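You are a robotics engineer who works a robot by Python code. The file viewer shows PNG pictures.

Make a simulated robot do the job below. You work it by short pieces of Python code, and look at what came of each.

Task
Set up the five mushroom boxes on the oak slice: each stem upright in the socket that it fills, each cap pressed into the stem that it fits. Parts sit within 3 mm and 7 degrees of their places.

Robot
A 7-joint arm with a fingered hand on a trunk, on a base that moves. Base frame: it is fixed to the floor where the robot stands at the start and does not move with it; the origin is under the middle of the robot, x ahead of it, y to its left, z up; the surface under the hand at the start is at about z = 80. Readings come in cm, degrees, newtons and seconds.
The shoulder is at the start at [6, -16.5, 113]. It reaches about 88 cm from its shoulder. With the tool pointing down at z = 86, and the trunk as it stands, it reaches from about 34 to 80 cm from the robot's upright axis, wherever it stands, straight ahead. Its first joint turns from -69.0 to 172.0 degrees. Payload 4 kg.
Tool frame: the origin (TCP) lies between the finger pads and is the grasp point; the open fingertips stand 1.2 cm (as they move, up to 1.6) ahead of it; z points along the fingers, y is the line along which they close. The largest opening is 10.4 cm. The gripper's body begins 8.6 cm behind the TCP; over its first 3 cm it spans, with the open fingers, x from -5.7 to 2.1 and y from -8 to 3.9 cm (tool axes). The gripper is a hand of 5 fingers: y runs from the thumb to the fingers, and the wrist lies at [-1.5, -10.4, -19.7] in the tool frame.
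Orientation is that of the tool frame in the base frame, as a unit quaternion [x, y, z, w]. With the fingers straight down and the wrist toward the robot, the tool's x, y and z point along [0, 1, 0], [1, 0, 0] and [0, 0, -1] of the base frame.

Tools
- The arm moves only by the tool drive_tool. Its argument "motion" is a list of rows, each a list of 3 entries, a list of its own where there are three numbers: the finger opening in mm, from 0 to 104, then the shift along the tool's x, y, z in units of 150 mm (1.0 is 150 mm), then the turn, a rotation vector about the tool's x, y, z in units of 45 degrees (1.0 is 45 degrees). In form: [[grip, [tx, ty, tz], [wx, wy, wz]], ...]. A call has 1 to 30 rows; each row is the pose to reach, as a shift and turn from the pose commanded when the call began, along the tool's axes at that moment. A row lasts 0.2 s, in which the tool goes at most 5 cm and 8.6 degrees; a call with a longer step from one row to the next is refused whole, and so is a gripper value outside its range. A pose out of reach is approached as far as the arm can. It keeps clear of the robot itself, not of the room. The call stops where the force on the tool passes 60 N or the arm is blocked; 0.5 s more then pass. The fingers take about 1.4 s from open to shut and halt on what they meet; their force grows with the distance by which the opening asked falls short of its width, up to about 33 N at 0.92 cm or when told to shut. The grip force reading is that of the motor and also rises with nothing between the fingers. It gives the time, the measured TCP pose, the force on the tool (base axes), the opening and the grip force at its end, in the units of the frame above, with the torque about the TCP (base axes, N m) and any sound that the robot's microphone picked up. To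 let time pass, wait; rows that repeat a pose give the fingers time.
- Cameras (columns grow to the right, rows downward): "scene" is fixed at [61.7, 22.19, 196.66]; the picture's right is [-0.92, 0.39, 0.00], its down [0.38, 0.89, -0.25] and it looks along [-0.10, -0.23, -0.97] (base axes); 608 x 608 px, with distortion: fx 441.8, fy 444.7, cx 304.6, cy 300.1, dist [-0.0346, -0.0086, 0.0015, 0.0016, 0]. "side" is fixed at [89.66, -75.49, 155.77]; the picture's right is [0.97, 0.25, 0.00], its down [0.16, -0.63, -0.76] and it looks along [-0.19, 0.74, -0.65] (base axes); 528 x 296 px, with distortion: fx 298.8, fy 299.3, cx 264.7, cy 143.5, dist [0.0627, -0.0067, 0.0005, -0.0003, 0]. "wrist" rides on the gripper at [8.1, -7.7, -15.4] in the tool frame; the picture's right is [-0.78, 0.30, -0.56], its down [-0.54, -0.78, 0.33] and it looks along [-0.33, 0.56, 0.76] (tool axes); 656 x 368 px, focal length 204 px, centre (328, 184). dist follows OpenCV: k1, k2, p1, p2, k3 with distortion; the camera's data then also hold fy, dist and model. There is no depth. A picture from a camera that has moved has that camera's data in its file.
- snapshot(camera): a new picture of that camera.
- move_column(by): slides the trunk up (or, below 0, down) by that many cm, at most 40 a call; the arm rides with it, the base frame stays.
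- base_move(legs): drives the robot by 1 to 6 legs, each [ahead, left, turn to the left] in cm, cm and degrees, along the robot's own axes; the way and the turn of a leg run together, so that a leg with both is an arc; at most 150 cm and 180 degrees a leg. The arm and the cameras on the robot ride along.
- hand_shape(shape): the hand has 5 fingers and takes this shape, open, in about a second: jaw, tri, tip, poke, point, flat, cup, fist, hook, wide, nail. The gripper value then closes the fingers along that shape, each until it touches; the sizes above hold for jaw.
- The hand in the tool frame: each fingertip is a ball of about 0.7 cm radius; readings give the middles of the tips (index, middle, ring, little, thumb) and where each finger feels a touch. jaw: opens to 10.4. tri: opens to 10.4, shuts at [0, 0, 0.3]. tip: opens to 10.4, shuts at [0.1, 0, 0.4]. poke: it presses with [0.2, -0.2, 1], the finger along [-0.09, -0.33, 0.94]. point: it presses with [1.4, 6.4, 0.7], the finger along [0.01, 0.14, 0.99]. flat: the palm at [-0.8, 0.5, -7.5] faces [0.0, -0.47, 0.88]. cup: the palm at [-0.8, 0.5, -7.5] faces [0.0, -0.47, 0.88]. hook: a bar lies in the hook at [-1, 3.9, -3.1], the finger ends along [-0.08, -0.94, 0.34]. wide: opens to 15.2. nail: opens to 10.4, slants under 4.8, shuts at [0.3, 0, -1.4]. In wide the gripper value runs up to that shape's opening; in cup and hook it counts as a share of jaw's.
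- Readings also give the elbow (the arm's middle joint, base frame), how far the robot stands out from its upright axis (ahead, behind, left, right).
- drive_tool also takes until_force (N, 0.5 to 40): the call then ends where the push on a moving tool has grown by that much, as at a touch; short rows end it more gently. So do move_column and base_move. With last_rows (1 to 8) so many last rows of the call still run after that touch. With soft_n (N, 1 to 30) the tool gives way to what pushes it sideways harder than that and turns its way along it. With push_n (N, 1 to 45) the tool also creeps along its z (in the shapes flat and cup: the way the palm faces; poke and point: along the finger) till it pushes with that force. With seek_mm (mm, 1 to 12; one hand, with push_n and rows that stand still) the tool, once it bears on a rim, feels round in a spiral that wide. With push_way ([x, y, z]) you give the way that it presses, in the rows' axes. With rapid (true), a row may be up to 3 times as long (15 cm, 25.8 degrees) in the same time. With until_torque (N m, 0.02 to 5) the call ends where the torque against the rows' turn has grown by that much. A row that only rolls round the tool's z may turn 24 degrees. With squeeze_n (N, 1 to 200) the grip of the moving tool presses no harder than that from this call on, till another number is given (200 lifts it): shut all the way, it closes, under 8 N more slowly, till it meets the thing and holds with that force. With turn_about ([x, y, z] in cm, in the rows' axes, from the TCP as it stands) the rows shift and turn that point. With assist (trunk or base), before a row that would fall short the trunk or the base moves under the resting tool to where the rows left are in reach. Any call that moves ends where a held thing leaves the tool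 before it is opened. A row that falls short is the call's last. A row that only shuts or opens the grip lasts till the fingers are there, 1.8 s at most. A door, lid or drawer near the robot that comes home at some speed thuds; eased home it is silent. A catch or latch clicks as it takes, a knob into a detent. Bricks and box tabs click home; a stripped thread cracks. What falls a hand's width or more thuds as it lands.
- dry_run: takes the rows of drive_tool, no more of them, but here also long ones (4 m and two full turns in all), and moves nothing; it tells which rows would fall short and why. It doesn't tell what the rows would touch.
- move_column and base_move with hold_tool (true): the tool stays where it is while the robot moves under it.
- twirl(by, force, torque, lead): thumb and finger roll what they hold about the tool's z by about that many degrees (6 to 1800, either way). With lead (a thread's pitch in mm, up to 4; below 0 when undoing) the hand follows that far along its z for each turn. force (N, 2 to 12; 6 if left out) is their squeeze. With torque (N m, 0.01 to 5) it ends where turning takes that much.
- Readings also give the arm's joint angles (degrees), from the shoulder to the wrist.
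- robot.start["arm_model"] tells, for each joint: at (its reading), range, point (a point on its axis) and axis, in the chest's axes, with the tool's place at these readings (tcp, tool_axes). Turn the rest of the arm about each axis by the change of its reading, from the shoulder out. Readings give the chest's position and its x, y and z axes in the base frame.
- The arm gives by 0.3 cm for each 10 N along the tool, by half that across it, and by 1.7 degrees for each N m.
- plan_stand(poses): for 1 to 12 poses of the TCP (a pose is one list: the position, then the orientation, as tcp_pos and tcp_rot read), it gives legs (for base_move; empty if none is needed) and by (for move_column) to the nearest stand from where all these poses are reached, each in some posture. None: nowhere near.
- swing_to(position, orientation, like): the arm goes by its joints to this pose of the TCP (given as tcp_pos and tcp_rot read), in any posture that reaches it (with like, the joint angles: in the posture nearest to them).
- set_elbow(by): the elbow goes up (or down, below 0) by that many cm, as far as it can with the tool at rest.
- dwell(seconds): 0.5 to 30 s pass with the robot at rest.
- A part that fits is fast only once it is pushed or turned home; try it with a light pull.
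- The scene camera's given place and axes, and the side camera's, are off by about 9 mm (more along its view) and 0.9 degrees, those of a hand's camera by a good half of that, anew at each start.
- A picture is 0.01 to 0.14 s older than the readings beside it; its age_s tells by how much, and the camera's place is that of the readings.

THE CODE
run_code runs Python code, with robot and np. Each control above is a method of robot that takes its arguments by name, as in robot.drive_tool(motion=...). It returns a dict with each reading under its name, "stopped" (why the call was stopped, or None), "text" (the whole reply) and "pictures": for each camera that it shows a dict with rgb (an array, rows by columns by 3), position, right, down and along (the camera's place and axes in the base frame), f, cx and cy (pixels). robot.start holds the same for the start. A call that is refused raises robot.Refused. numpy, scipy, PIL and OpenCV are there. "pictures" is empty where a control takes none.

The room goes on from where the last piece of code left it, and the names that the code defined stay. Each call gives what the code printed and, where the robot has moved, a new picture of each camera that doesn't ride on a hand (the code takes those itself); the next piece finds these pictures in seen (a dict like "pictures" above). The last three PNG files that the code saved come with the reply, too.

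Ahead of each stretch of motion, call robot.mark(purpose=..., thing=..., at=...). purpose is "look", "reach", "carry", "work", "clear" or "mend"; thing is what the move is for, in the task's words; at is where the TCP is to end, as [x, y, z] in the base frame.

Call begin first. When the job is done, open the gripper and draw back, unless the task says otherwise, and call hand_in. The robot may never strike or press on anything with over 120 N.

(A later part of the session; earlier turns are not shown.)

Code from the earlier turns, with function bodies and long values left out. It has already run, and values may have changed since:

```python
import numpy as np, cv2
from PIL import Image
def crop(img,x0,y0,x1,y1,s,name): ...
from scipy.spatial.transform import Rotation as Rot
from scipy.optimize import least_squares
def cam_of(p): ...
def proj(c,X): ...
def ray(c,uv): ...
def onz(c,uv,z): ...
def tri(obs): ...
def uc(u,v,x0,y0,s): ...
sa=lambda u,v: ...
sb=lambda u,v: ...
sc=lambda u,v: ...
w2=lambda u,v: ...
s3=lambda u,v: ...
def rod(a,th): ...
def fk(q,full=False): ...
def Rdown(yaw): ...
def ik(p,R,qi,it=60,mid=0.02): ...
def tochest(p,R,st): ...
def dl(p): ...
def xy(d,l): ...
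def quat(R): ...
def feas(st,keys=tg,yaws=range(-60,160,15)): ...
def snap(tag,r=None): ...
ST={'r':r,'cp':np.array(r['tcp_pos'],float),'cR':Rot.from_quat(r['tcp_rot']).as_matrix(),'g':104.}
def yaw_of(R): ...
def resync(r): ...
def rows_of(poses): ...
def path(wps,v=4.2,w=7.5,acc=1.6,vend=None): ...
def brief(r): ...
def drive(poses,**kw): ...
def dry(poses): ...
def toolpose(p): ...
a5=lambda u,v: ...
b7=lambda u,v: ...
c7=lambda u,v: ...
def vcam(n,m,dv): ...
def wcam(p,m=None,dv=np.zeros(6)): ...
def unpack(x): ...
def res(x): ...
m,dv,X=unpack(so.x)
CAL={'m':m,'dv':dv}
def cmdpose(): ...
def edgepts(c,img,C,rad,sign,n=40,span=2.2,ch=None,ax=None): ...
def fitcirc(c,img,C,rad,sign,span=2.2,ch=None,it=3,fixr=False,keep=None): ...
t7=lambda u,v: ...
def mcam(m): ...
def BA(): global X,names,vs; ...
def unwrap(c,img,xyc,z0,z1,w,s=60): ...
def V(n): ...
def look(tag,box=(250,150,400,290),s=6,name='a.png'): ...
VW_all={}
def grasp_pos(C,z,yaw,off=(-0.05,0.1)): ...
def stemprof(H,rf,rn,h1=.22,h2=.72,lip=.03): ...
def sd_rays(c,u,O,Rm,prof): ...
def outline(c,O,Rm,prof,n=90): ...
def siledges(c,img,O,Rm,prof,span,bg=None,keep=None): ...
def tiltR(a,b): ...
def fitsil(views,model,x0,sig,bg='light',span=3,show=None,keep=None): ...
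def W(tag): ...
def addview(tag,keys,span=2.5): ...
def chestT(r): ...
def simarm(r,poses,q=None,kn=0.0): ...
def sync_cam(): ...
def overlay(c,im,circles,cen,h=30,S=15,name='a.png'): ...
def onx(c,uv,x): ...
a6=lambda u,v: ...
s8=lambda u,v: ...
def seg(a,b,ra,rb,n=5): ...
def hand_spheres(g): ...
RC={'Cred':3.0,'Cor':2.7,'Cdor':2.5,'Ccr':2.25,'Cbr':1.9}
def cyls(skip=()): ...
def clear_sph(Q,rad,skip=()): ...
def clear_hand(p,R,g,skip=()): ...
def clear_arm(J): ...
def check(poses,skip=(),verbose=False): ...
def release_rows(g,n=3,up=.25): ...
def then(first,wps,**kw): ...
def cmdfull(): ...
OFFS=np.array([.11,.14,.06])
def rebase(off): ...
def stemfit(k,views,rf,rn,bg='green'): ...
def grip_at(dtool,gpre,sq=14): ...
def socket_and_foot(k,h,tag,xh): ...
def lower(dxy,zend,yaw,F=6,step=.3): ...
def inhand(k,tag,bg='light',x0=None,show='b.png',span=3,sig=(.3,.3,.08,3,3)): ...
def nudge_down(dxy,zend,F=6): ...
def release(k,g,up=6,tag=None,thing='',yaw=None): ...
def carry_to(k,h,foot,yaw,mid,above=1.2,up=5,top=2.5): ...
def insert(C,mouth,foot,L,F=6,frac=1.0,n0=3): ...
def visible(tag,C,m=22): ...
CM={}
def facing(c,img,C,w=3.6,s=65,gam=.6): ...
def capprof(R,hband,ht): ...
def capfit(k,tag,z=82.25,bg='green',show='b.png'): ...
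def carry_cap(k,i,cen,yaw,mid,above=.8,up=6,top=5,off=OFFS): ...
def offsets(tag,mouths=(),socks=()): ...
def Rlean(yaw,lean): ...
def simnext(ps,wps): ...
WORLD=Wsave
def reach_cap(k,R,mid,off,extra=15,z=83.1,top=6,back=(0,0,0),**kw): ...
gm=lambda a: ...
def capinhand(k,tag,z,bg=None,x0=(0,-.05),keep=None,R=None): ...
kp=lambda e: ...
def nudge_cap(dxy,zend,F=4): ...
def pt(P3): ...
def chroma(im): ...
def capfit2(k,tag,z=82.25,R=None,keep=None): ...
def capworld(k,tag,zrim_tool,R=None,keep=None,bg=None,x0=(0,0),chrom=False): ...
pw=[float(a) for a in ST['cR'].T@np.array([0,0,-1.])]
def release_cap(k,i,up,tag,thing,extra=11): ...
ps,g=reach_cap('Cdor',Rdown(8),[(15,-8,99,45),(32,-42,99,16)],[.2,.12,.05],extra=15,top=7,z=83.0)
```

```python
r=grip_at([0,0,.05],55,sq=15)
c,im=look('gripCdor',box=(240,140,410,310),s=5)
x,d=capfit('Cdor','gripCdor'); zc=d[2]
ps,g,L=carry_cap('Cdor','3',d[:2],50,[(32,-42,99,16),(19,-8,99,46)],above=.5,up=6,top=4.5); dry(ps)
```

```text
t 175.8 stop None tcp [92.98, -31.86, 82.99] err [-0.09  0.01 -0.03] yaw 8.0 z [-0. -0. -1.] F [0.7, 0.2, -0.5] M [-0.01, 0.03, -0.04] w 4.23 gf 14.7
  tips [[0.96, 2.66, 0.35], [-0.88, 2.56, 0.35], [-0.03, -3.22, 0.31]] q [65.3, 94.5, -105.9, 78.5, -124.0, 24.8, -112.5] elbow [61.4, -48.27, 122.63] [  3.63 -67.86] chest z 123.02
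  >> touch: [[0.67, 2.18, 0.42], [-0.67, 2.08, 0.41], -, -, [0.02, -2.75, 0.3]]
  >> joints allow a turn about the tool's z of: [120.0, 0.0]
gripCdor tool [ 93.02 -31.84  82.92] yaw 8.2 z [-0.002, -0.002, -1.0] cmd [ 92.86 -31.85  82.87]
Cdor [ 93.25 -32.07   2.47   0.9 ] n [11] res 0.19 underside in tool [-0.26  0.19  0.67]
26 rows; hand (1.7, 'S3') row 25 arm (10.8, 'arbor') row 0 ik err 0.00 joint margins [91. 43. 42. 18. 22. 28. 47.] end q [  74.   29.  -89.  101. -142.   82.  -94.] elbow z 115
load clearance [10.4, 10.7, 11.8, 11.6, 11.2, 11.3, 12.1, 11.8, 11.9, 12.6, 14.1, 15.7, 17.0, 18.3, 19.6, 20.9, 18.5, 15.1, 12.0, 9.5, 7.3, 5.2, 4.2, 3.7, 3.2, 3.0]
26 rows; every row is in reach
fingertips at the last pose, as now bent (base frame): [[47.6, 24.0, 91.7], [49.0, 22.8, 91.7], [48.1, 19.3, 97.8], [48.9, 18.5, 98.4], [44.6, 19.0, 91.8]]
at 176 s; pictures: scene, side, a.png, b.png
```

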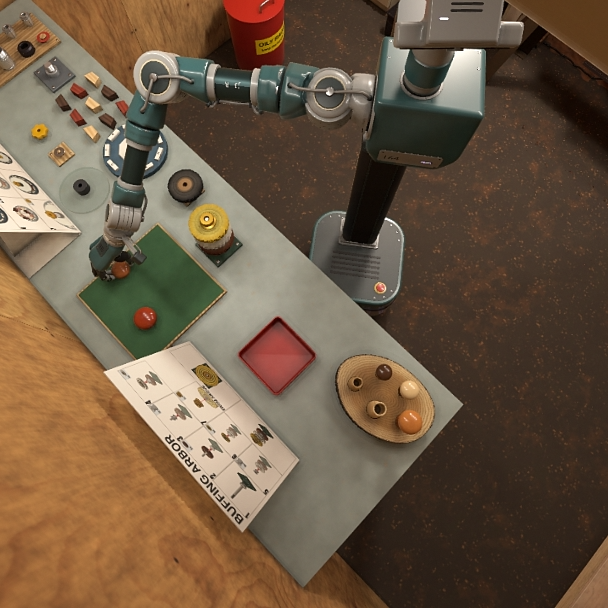

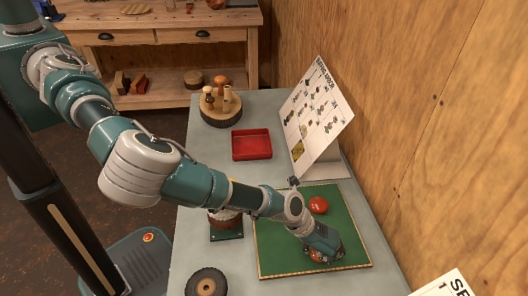

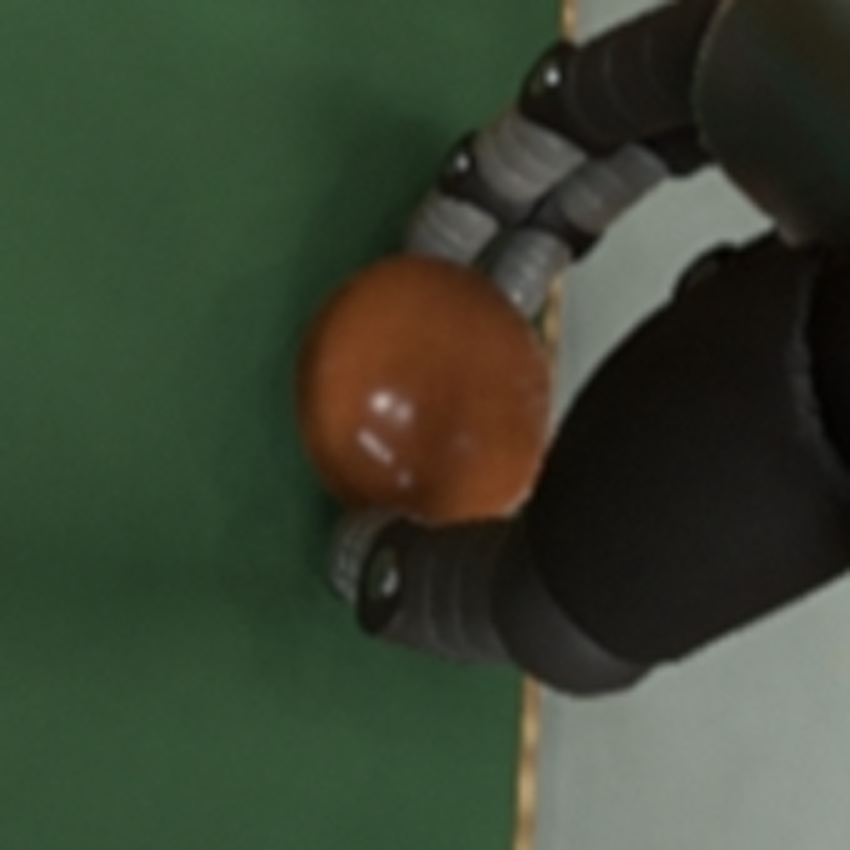

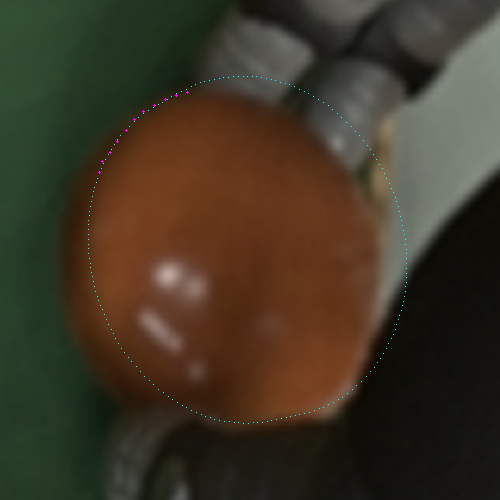

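```python
xh=capinhand('Cdor','gripCdor',.7,'green',x0=(-.03,-.22),R=2.48)
zrim=ST['at'][2]+.04-82.68
ps,g,L=carry_cap('Cdor','3',[-.03,-.24],50,[(32,-42,99,16),(19,-8,99,46)],above=.4,up=6,top=4.5)
robot.mark(purpose='carry',thing='middle cap',at=[float(g[0]),float(g[1]),float(g[2]-1.4)])
r=drive(ps); c,im=look('rimM3',box=(170,100,420,330),s=4)
if not r['stopped']:
    o=offsets('rimM3',['M1'],['H3','H5']); Cw=capworld('Cdor','rimM3',zrim,keep=kp,x0=(-.03,-.24)); print('cap - mouth',Cw-X['M3'])
```

```text
Cdor in hand [-0.   -0.27] n [33] res 0.11
26 rows; hand (1.5, 'S3') row 25 arm (10.8, 'arbor') row 0 ik err 0.00 joint margins [91. 43. 42. 18. 22. 28. 47.] end q [  74.   29.  -89.  101. -142.   81.  -95.] elbow z 115
load clearance [10.4, 10.7, 11.8, 11.6, 11.2, 11.3, 12.1, 11.8, 11.9, 12.6, 14.0, 15.7, 17.1, 18.4, 19.7, 21.0, 18.6, 15.1, 12.1, 9.6, 7.2, 5.0, 4.1, 3.7, 3.5, 3.3]
t 181.4 stop None tcp [47.22, 21.58, 91.86] err [ 0.02 -0.22 -0.13] yaw 50.0 z [-0.01  0.   -1.  ] F [-1.1, -0.6, -0.4] M [0.0, 0.0, 0.0] w 3.88 gf 14.8
  tips [[0.96, 2.66, 0.35], [-0.87, 2.55, 0.43], [0.1, -3.04, 0.21]] q [74.0, 29.6, -89.1, 102.7, -142.2, 81.8, -94.2] elbow [61.03, -12.79, 114.6] [ 16.67 -34.85] chest z 122.82
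  >> touch: [[0.81, 2.27, 0.46], [-0.68, 2.17, 0.39], -, -, [0.06, -2.59, 0.34]]
  >> joints allow a turn about the tool's z of: [290.0, -60.0]
rimM3 tool [47.22 21.79 92.  ] yaw 50.1 z [-0.005, 0.003, -1.0] cmd [47.12 21.62 91.98]
M1 d [-0.01  0.08  0.  ] r 1.24 e 0.011 n 40
H3 d [-0.14  0.09  0.  ] e 0.023 n 16
H5 d [-2.51 -1.22  0.  ] e 0.035 n 12
Cdor rim centre in tool [ 0.17 -0.25  2.4 ] n [58] res 0.20 world [46.94 21.7  91.72]
cap - mouth [-0.14  0.11  1.6 ]
at 181 s; pictures: scene, side, a.png, b.png
```

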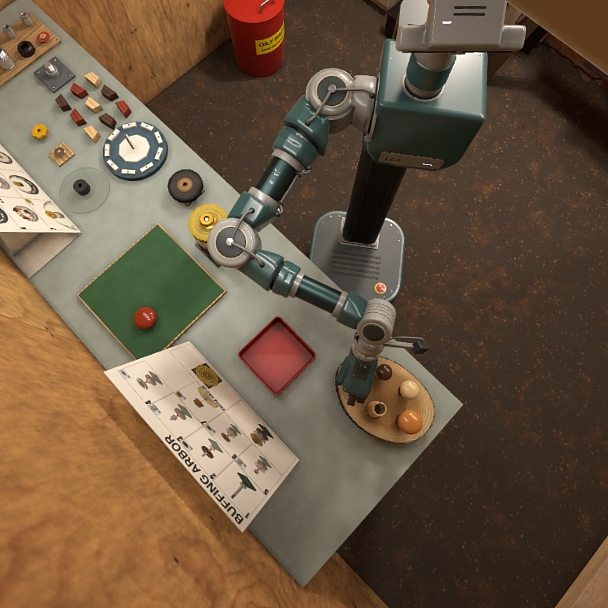

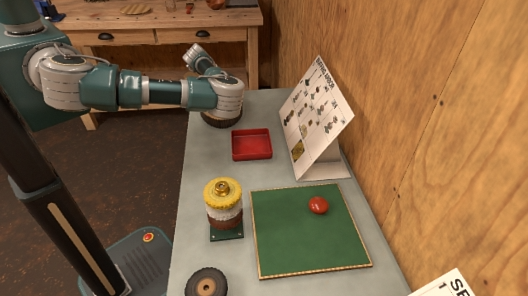

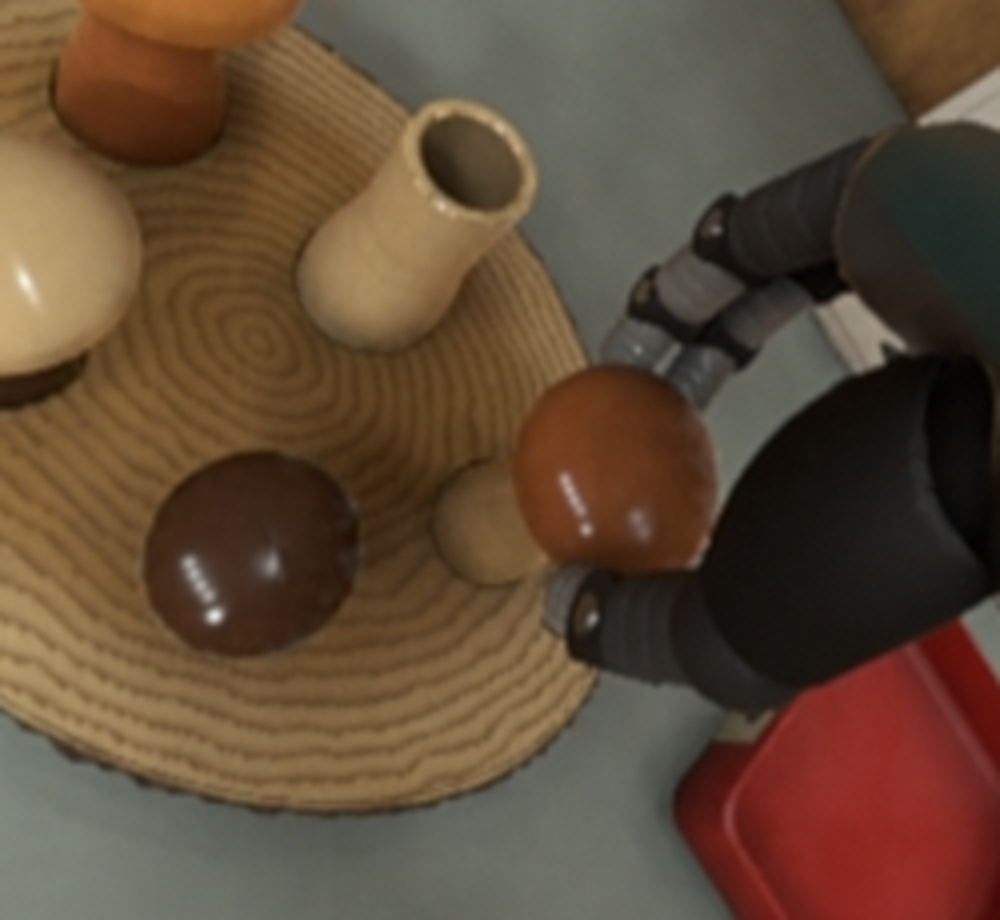

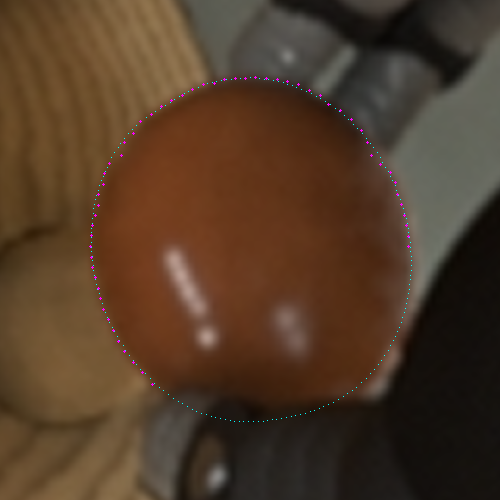

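```python
robot.mark(purpose='work',thing='middle cap',at=[47.2,21.8,90.6])
r=lower([.02,0],90.0,50,F=4,step=.2); c,im=look('inM3',box=(240,140,410,310),s=5)
o=offsets('inM3',['M1'],['H3']); Cw=capworld('Cdor','inM3',zrim,keep=kp,x0=(.1,-.24)); print('cap - mouth',Cw-X['M3'],'plug depth',1.23-(Cw-X['M3'])[2])
```

```text
t 183.8 stop stopped in row 10: the force on the tool changed by as much as was asked; the commanded pose now lies on the row's line, as far along as the tool got tcp [47.09, 21.62, 90.85] err [-0.15 -0.17  0.77] yaw 50.0 z [ 0.  0. -1.] F [0.8, 0.4, 1.0] M [0.01, -0.01, -0.05] w 3.88 gf 15.0
  tips [[0.96, 2.66, 0.35], [-0.87, 2.55, 0.43], [0.0, -3.25, 0.26]] q [73.2, 29.3, -89.9, 102.0, -143.4, 81.2, -93.8] elbow [61.03, -12.33, 113.98] [ 16.84 -34.43] chest z 122.81
  >> touch: [[0.8, 2.14, 0.34], [-0.67, 2.04, 0.4], -, -, [0.04, -2.75, 0.28]]
  >> joints allow a turn about the tool's z of: [290.0, -60.0]
  >> stopped in row 10: the force on the tool changed by as much as was asked; the commanded pose now lies on the row's line, as far along as the tool got
inM3 tool [47.28 21.79 90.77] yaw 50.1 z [0.003, 0.001, -1.0] cmd [47.16 21.65 90.69]
M1 d [-0.02  0.05  0.  ] r 1.24 e 0.011 n 40
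H3 d [-0.1   0.09  0.  ] e 0.023 n 18
Cdor rim centre in tool [ 0.14 -0.26  2.43] n [58] res 0.16 world [47.01 21.68 90.48]
cap - mouth [-0.06  0.08  0.36] plug depth 0.8678717334435748
at 184 s; pictures: scene, side, a.png, b.png
```

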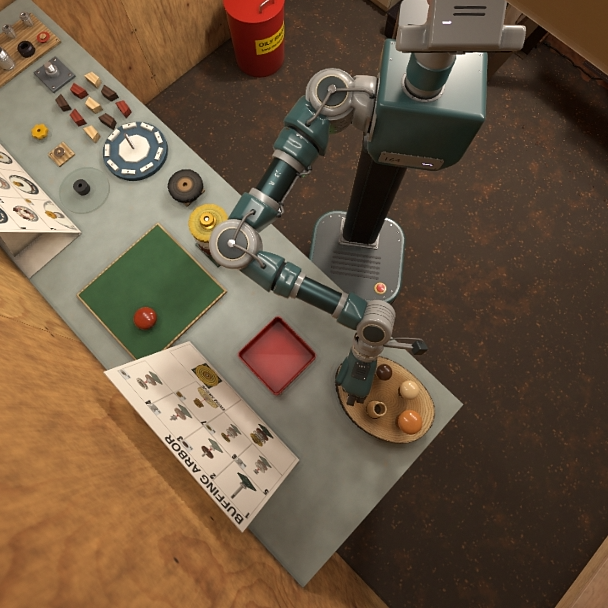

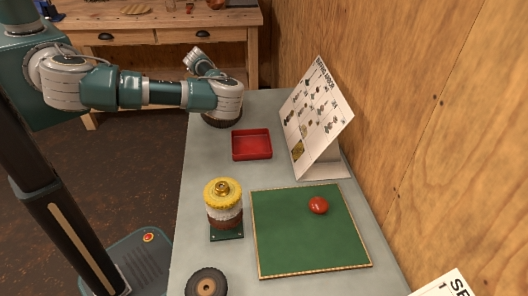

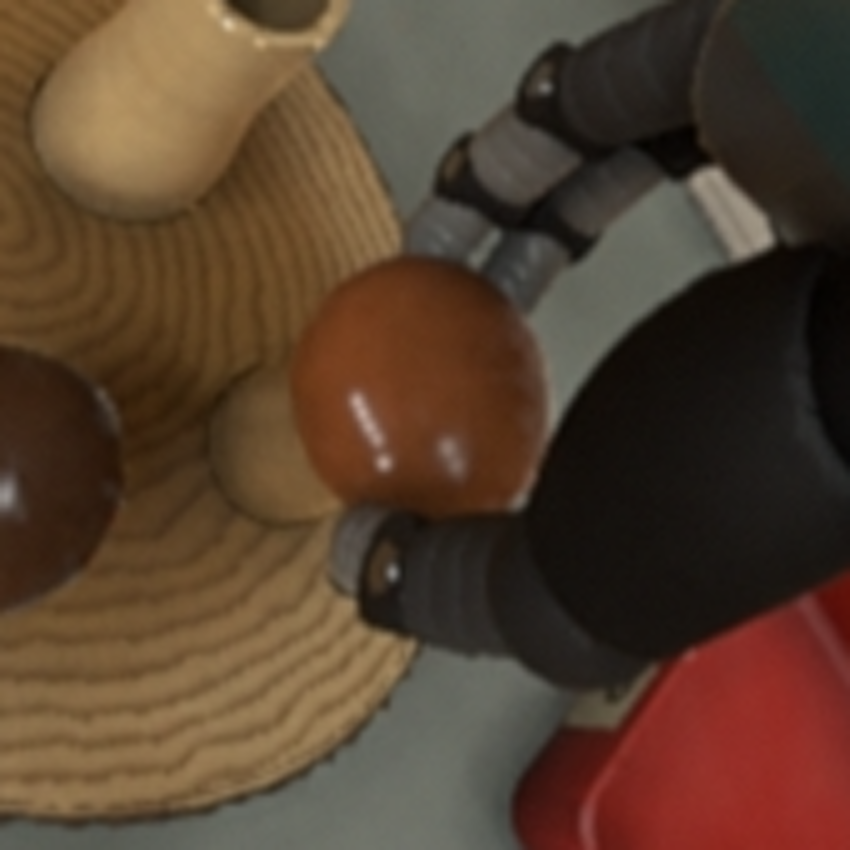

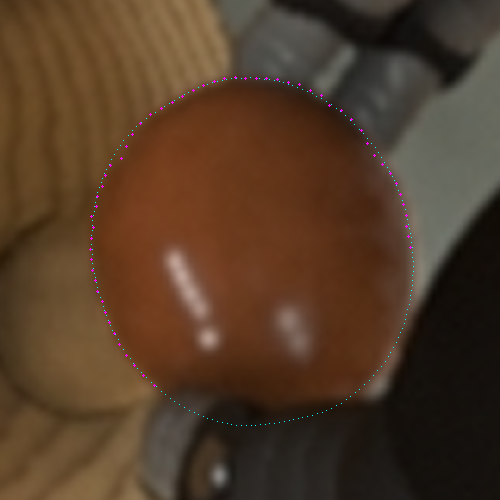

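```python
r=drive([(ST['cp'],ST['cR'],0)]*4,push_n=12); c,im=look('pressM3',box=(240,140,410,310),s=5)
```

```text
t 185.2 stop None tcp [47.2, 21.58, 90.04] err [ 0.11 -0.04 -0.81] yaw 50.0 z [ 0. -0. -1.] F [-0.1, -0.8, -0.4] M [-0.01, 0.03, 0.01] w 3.26 gf 15.2
  tips [[0.81, 1.83, 0.23], [-0.91, 1.74, 0.08], [0.24, -1.58, 0.01]] q [72.6, 29.1, -90.4, 101.5, -144.1, 80.6, -93.5] elbow [60.82, -12.39, 113.54] [ 16.62 -34.4 ] chest z 122.81
  >> mean force: [0.14, -0.21, 4.22]
  >> touch: [[0.6, 1.39, 0.17], [-0.7, 1.36, 0.17], -, -, [0.14, -1.08, 0.17]]
  >> joints allow a turn about the tool's z of: [290.0, -60.0]
pressM3 tool [47.19 21.79 90.09] yaw 50.0 z [0.001, -0.0, -1.0] cmd [47.16 21.57 89.97]
at 185 s; pictures: scene, side, a.png
```

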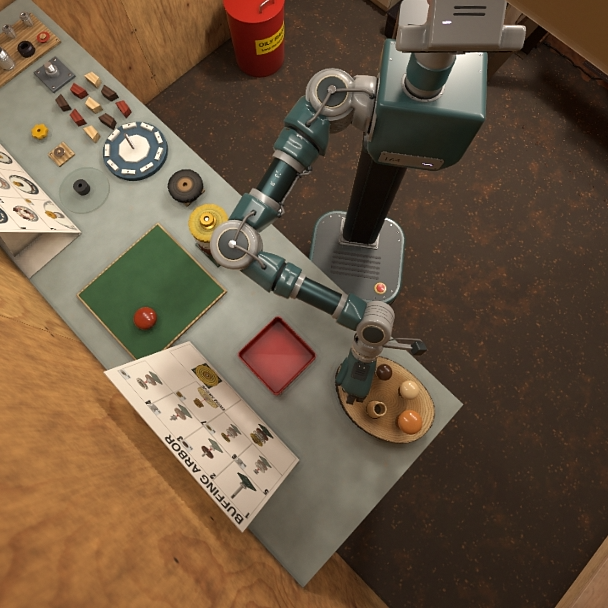

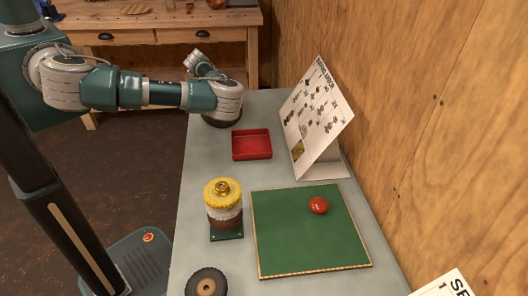

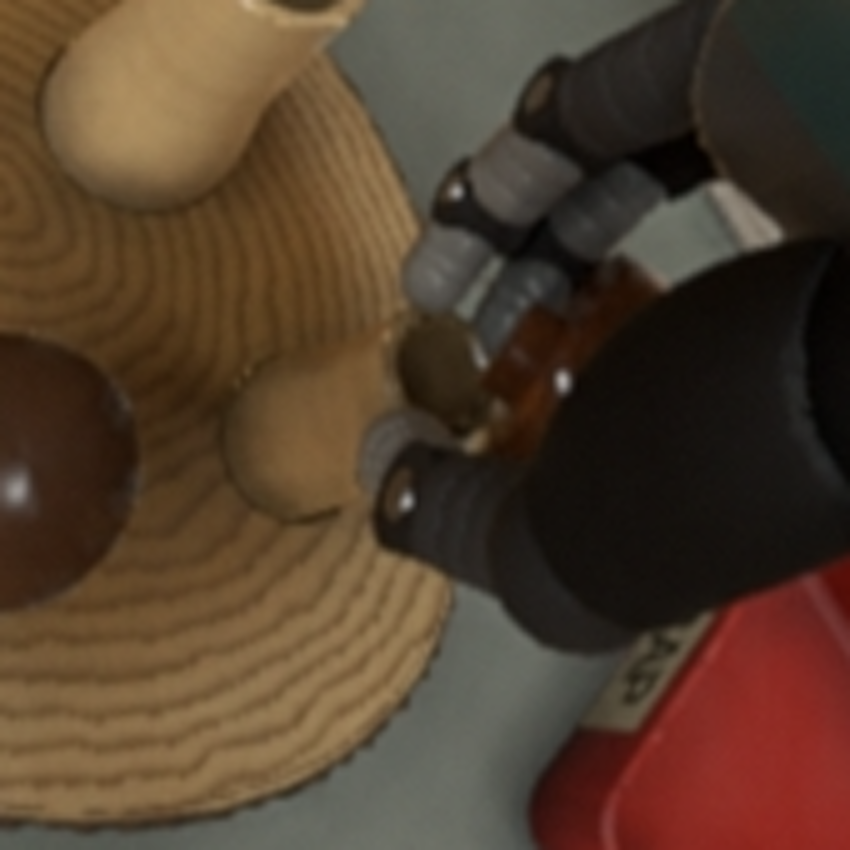

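```python
c,im=look('pop1',name=None)
crop(gm(im),280,140,420,280,8,'a.png')
s3_=robot.snapshot(camera='scene')['pictures']['scene']; crop(gm(s3_['rgb']),320,335,430,445,9,'b.png')
s4_=robot.snapshot(camera='side')['pictures']['side']; crop(gm(s4_['rgb']),170,50,290,170,8,'c.png')
print(np.abs(VW_all['pop1']['rgb'].astype(int)-VW_all['pressM3']['rgb'])[180:240,330:380].mean())
```

```text
pop1 tool [47.19 21.79 90.09] yaw 50.0 z [0.001, -0.0, -1.0] cmd [47.16 21.57 89.97]
1.4132222222222222
at 185 s; pictures: scene, side, a.png, b.png, c.png
```

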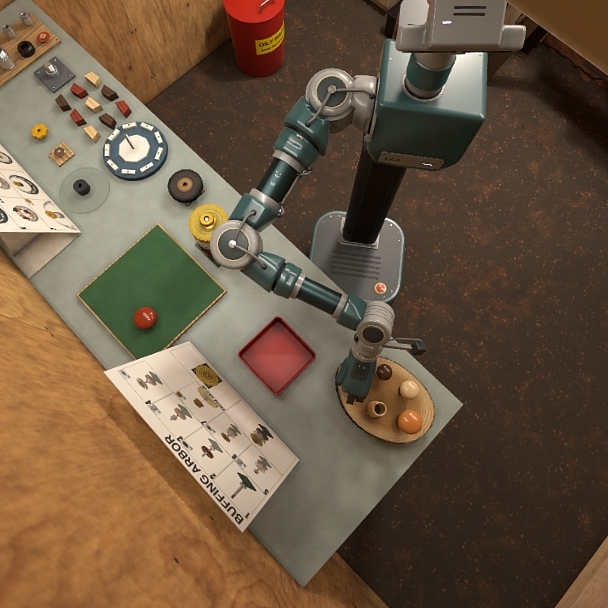

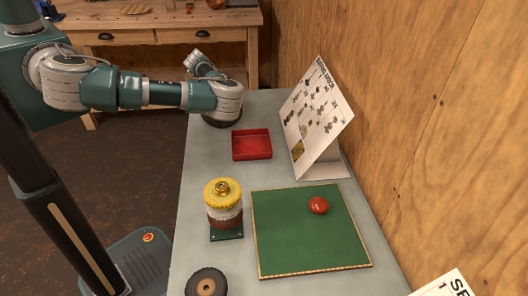

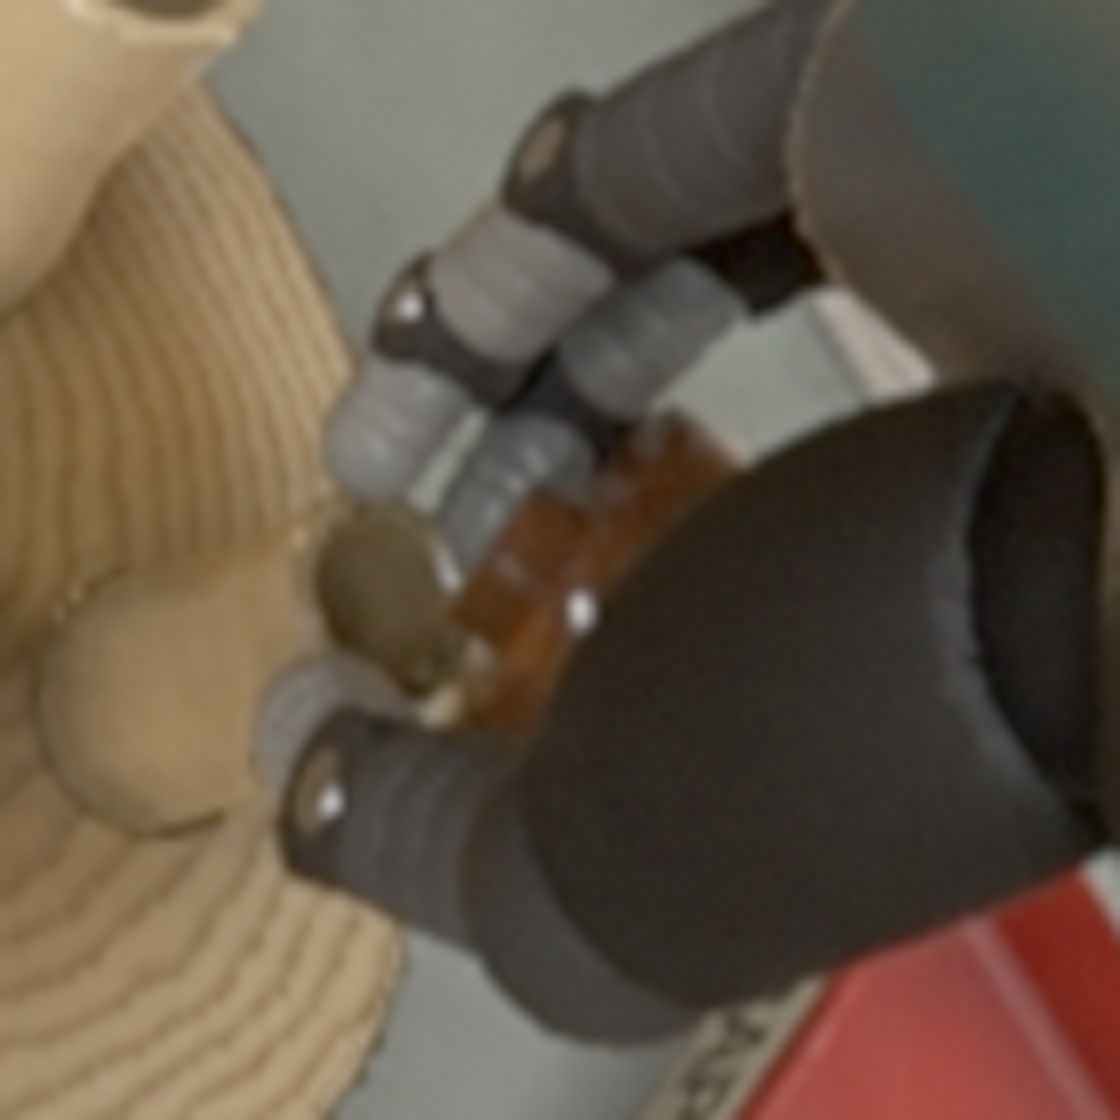

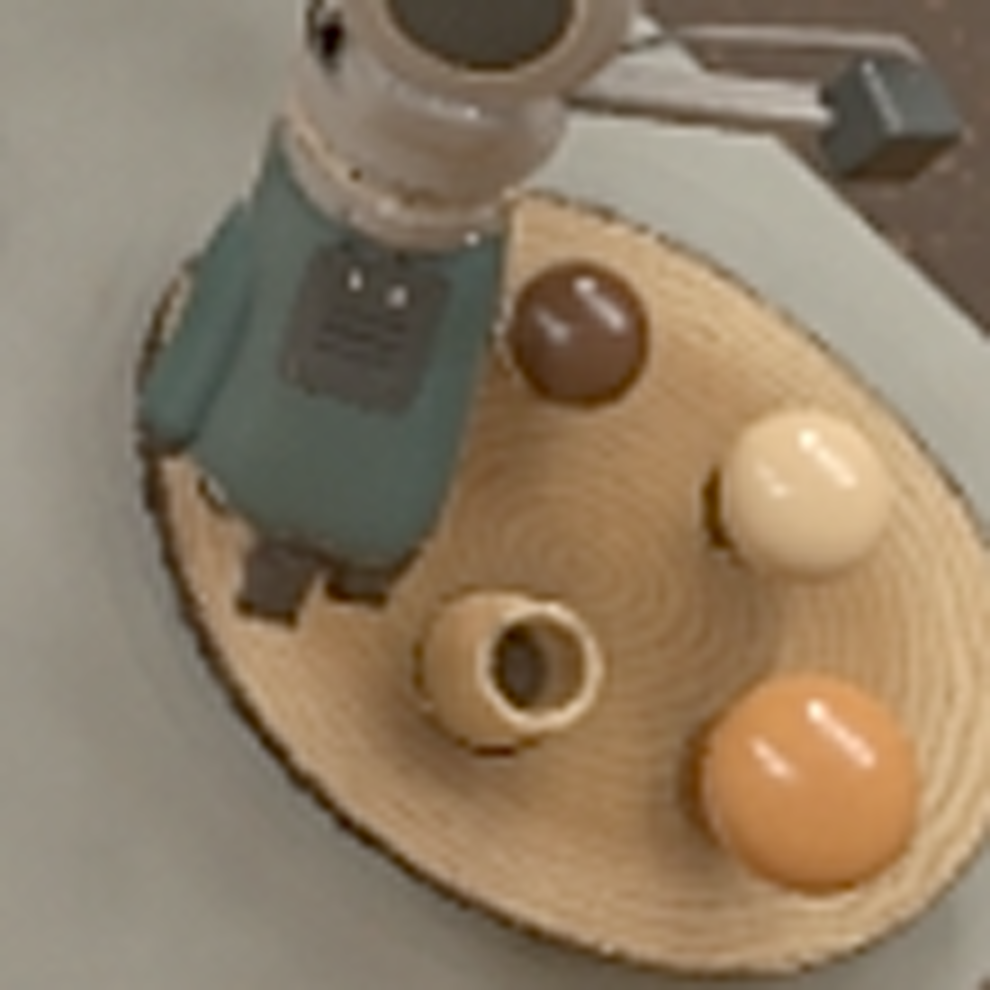

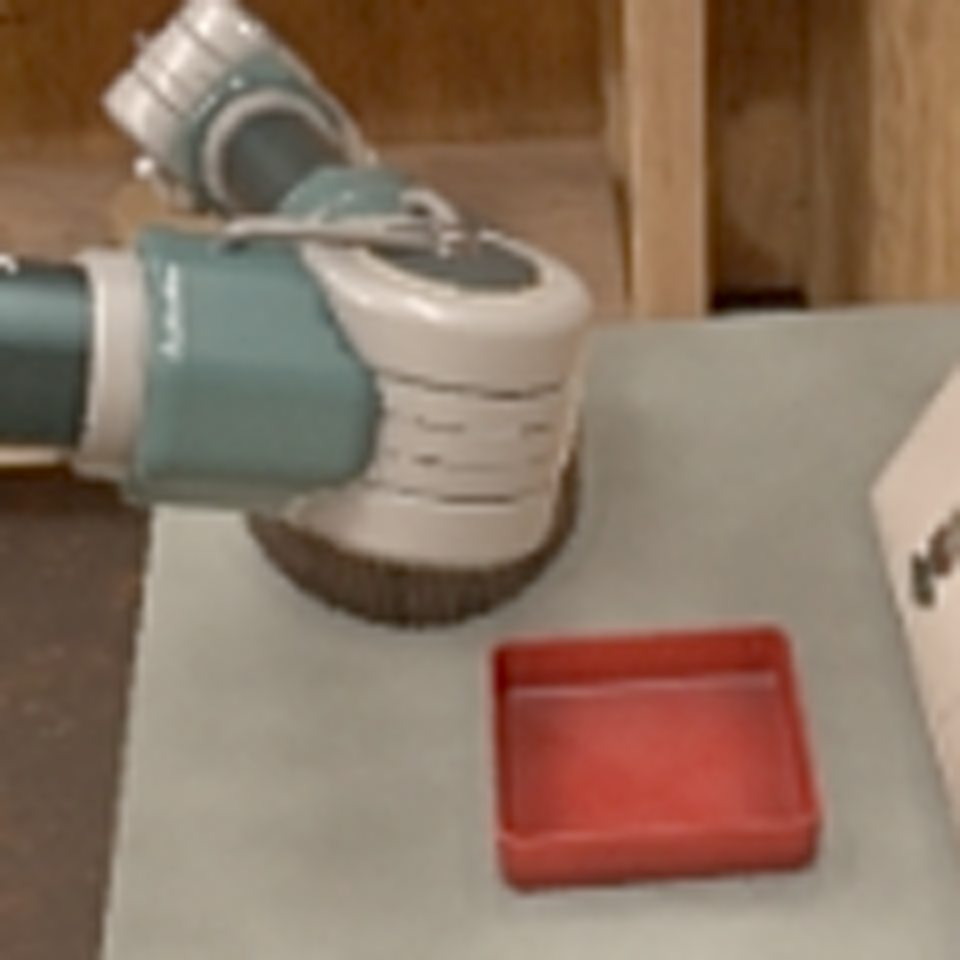

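```python
def avgsnap(cam,n=8):
    ps_=[robot.snapshot(camera=cam)['pictures'][cam] for i in range(n)]; p=dict(ps_[-1]); p['rgb']=np.mean([a['rgb'].astype(float) for a in ps_],0); return p
pa=avgsnap('wrist',10); A=pa['rgb']
def zoom(A,x0,y0,x1,y1,S,gam=.55,sharp=.8):
    a=A[y0-4:y1+4,x0-4:x1+4].astype(np.float32); a=a+sharp*(a-cv2.GaussianBlur(a,(0,0),1.0)); a=a[4:-4,4:-4]
    a=cv2.resize(a,None,fx=S,fy=S,interpolation=cv2.INTER_LANCZOS4); return (255*np.clip(a/200,0,1)**gam).astype(np.uint8)
Z=zoom(A,310,175,385,245,15); Image.fromarray(Z).save('a.png')
print(ST['r']['fingertips'])
```

```text
[[0.81, 1.83, 0.23], [-0.91, 1.74, 0.08], [-2.48, -0.43, -6.6], [-3.71, -0.5, -6.98], [0.24, -1.58, 0.01]]
at 185 s; pictures: a.png
```

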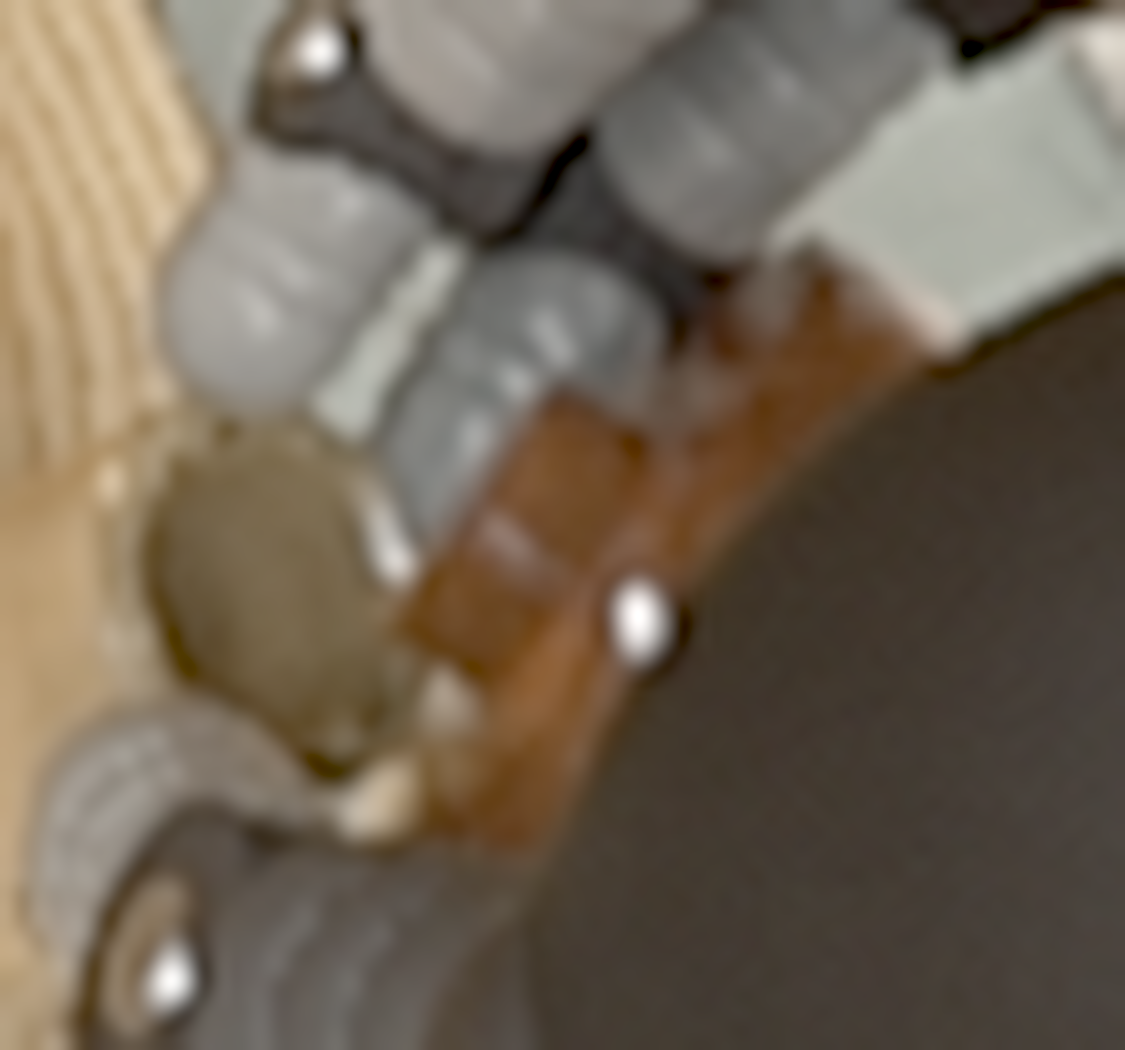

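```python
cm=mcam(CAL['m']); z15=lambda u,v:np.array(uc(u,v,310,175,15))
def capmodel(x,R=2.48,rp=.89,Lp=.8,hb=.5,ht=1.25):
    U=x[:3]; a=np.array([np.sin(np.radians(x[3]))*np.cos(np.radians(x[4])),np.sin(np.radians(x[3]))*np.sin(np.radians(x[4])),np.cos(np.radians(x[3]))])
    e1=np.cross(a,[0,0,1.]); e1/=np.linalg.norm(e1); e2=np.cross(-a,e1); Rm=np.stack([e1,e2,-a],1)
    t=np.linspace(0,np.pi/2,14)
    prof=(np.r_[np.linspace(-Lp,-.01,6),np.linspace(0,hb,4),hb+ht*np.sin(t[1:])],np.r_[[rp]*6,[R]*4,R*np.cos(t[1:])]); return U,Rm,prof,a
sil=np.array([z15(*p) for p in [(400,630),(430,578),(480,505),(525,435),(560,392),(600,415),(445,660),(815,240),(860,278),(905,315),(935,342),(770,255),(715,315),(680,365),(415,800)]])
def sd3(c,u,O,Rm,prof):
    d=ray(c,u); o=c['t']; s=np.linspace(14,24,400); Q=(o+s[None,:,None]*d[:,None,:]-O)@Rm; rr=np.hypot(Q[...,0],Q[...,1]); zz=Q[...,2]
    z,r=prof; from matplotlib.path import Path
    poly=np.r_[[[0,z[0]]],np.c_[r,z]]; zi=np.concatenate([np.linspace(a,b,12) for a,b in zip(poly[:-1],poly[1:])])
    from scipy.spatial import cKDTree
    D=cKDTree(zi).query(np.c_[rr.ravel(),zz.ravel()])[0].reshape(rr.shape); ins=(zz>z[0])&(zz<z[-1])&(rr<np.interp(zz,z,r)); return np.where(ins,-D,D).min(1)
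import sys,types
try: import matplotlib
except Exception:
    m_=types.ModuleType('matplotlib'); mp=types.ModuleType('matplotlib.path'); mp.Path=None; sys.modules['matplotlib']=m_; sys.modules['matplotlib.path']=mp
best=[]
for az in (5,17,30):
    so=least_squares(lambda x:sd3(cm,sil,*capmodel(x)[:3]),[-1.3,.6,-1.2,66,az],x_scale=[1,1,1,20,20],diff_step=None,loss='soft_l1',f_scale=.05); best.append((so.cost,so.x)); print(so.cost,so.x,so.fun)
xc=min(best,key=lambda a:a[0])[1]; U,Rm,prof,a=capmodel(xc); print('axis',a,'plug bottom',U+.8*a,'com',U-.55*a)
Zo=Z.copy(); t=np.linspace(0,2*np.pi,160)
def dr(P3,col):
    for q in proj(cm,P3): cv2.circle(Zo,(int((q[0]-310+.5)*15),int((q[1]-175+.5)*15)),1,col,-1)
for zz,rr,col in [(-.8,.89,(0,255,0)),(0,.89,(0,255,0)),(0,2.48,(0,255,255)),(.5,2.48,(255,255,0))]: dr(U+np.c_[rr*np.cos(t),rr*np.sin(t),0*t+zz]@Rm.T,col)
Mt=ST['aR'].T@(X['M3']+[-.05,.08,0]-ST['at']); print('mouth in tool',Mt)
for rr in (.93,1.32): dr(Mt+np.c_[rr*np.cos(t),rr*np.sin(t),0*t],(255,0,255))
for i in (0,1,4):
    T=np.array(ST['r']['fingertips'][i]); q=proj(cm,T)[0]; cv2.circle(Zo,(int((q[0]-310+.5)*15),int((q[1]-175+.5)*15)),int(.7*204/((T-cm['t'])@cm['R'][2])*15),(255,255,255),1)
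Image.fromarray(Zo).save('a.png')
```

```text
0.013097002478812148 [-1.35  0.58 -1.32 73.4  10.48] [ 0.   -0.04 -0.06 -0.05  0.    0.02 -0.08  0.01 -0.05 -0.08 -0.03  0.06  0.03 -0.03 -0.07]
0.007416482293929722 [-1.51  0.73 -1.12 59.54 20.2 ] [ 0.03 -0.03 -0.06 -0.04  0.02  0.02 -0.04  0.01 -0.05 -0.06  0.01  0.01  0.01  0.01  0.01]
0.017885904592356262 [-1.37  0.46 -1.43 57.43 21.79] [ 0.04 -0.01 -0.05 -0.02  0.09  0.07 -0.13  0.02 -0.04 -0.07 -0.02  0.02 -0.01 -0.06 -0.07]
axis [0.81 0.3  0.51] plug bottom [-0.86  0.97 -0.72] com [-1.95  0.56 -1.4 ]
mouth in tool [ 0.06 -0.19 -0.03]
at 185 s; pictures: a.png
```

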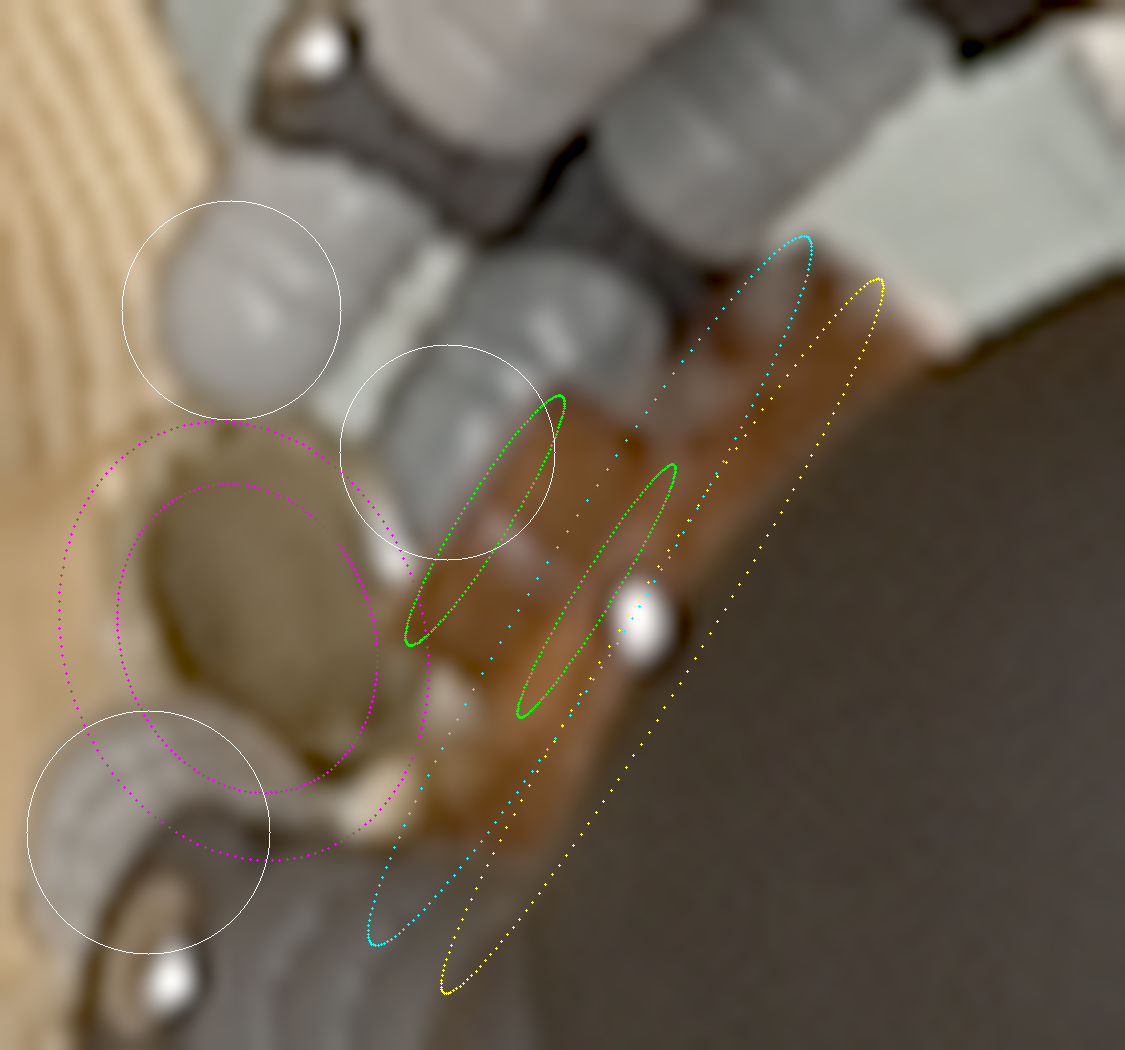

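```python
rebase(np.zeros(3)); ST['cp']=ST['at'].copy()
P0=ST['cp'].copy(); R00=ST['cR'].copy(); piv=np.array([-1.15,0,-.05]); PW=P0+R00@piv
def tilted(th,sh=(0,0,0)):
    R=R00@Rot.from_euler('y',-th,degrees=True).as_matrix(); return PW-R@piv+R00@np.array(sh,float),R
ps=[(*tilted(t_),0) for t_ in np.arange(2,45,2.)]
print([(int(2*i+2),clear_hand(p,R,22,('Cdor','S3'))) for i,(p,R,_) in enumerate(ps)][::2])
check(ps,('Cdor','S3')); dry(ps)
print('open at 36:',clear_hand(*tilted(36),55,('Cdor','S3')),' at 30:',clear_hand(*tilted(30),55,('Cdor','S3')))
```

```text
[(2, (3.0, 'S1')), (6, (2.8, 'S1')), (10, (2.5, 'S1')), (14, (2.3, 'S1')), (18, (2.0, 'S1')), (22, (1.8, 'S1')), (26, (1.4, 'S1')), (30, (1.1, 'S1')), (34, (0.7, 'S1')), (38, (0.4, 'S1')), (42, (0.1, 'S1'))]
22 rows; hand (-0.0, 'S1') row 21 arm (10.3, 'Ccr') row 21 ik err 0.00 joint margins [92. 27. 42. 44. 20.  9. 61.] end q [  78.    4. -105.   76. -142.  106. -111.] elbow z 115
22 rows; every row is in reach
fingertips at the last pose, as now bent (base frame): [[48.3, 23.0, 88.5], [49.1, 22.2, 89.8], [45.1, 22.8, 95.7], [45.5, 22.4, 96.8], [46.3, 20.2, 88.9]]
open at 36: (0.5, 'S1')  at 30: (1.0, 'S1')
at 185 s; pictures: scene, side
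```

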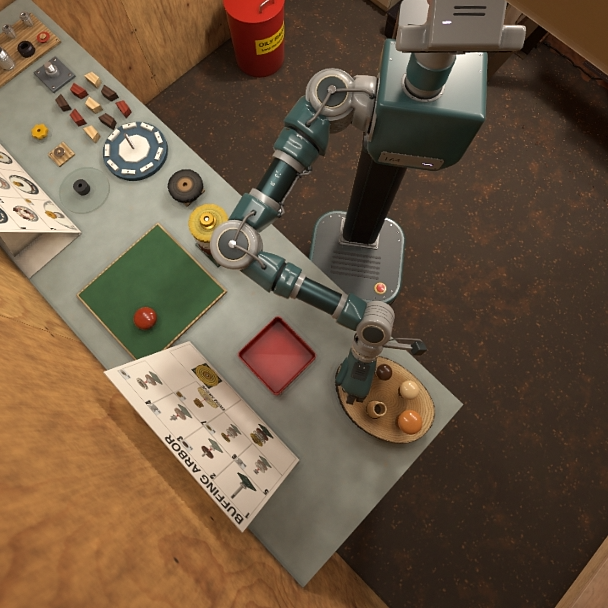

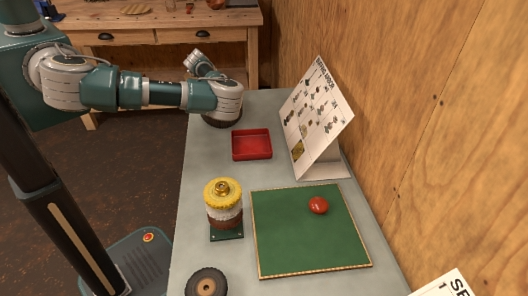

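```python
robot.mark(purpose='mend',thing='middle cap',at=[float(a) for a in tilted(30)[0]])
r=drive([(*tilted(t_),0) for t_ in [.5,1.5,3,4.5,6,7.5,9,10.5,11.5,12]],squeeze_n=7)
def peek(tag):
    c,im=look(tag,name=None); Image.fromarray(zoom(avgsnap('wrist',4)['rgb'],275,160,400,265,9)).save('a.png')
peek('mend12')
```

```text
t 187.5 stop None tcp [47.14, 21.67, 89.93] err [-0.07 -0.09  0.08] yaw 50.0 z [ 0.16 -0.13 -0.98] F [0.0, -0.8, 0.9] M [-0.01, -0.04, 0.04] w 2.16 gf 6.9
  tips [[0.81, 1.65, 0.41], [-0.91, 1.42, 0.28], [0.17, -1.92, 0.16]] q [75.3, 22.3, -94.1, 96.4, -143.0, 89.5, -97.2] elbow [58.51, -8.93, 114.27] [ 15.79 -30.33] chest z 122.82
  >> touch: [[0.59, 1.11, 0.36], [-0.62, 1.03, 0.29], -, -, [0.28, -1.25, 0.23]]
  >> joints allow a turn about the tool's z of: [120.0, -60.0]
mend12 tool [47.3  21.76 89.93] yaw 50.0 z [0.159, -0.131, -0.978] cmd [47.22 21.56 89.76]
at 188 s; pictures: scene, side, a.png
```

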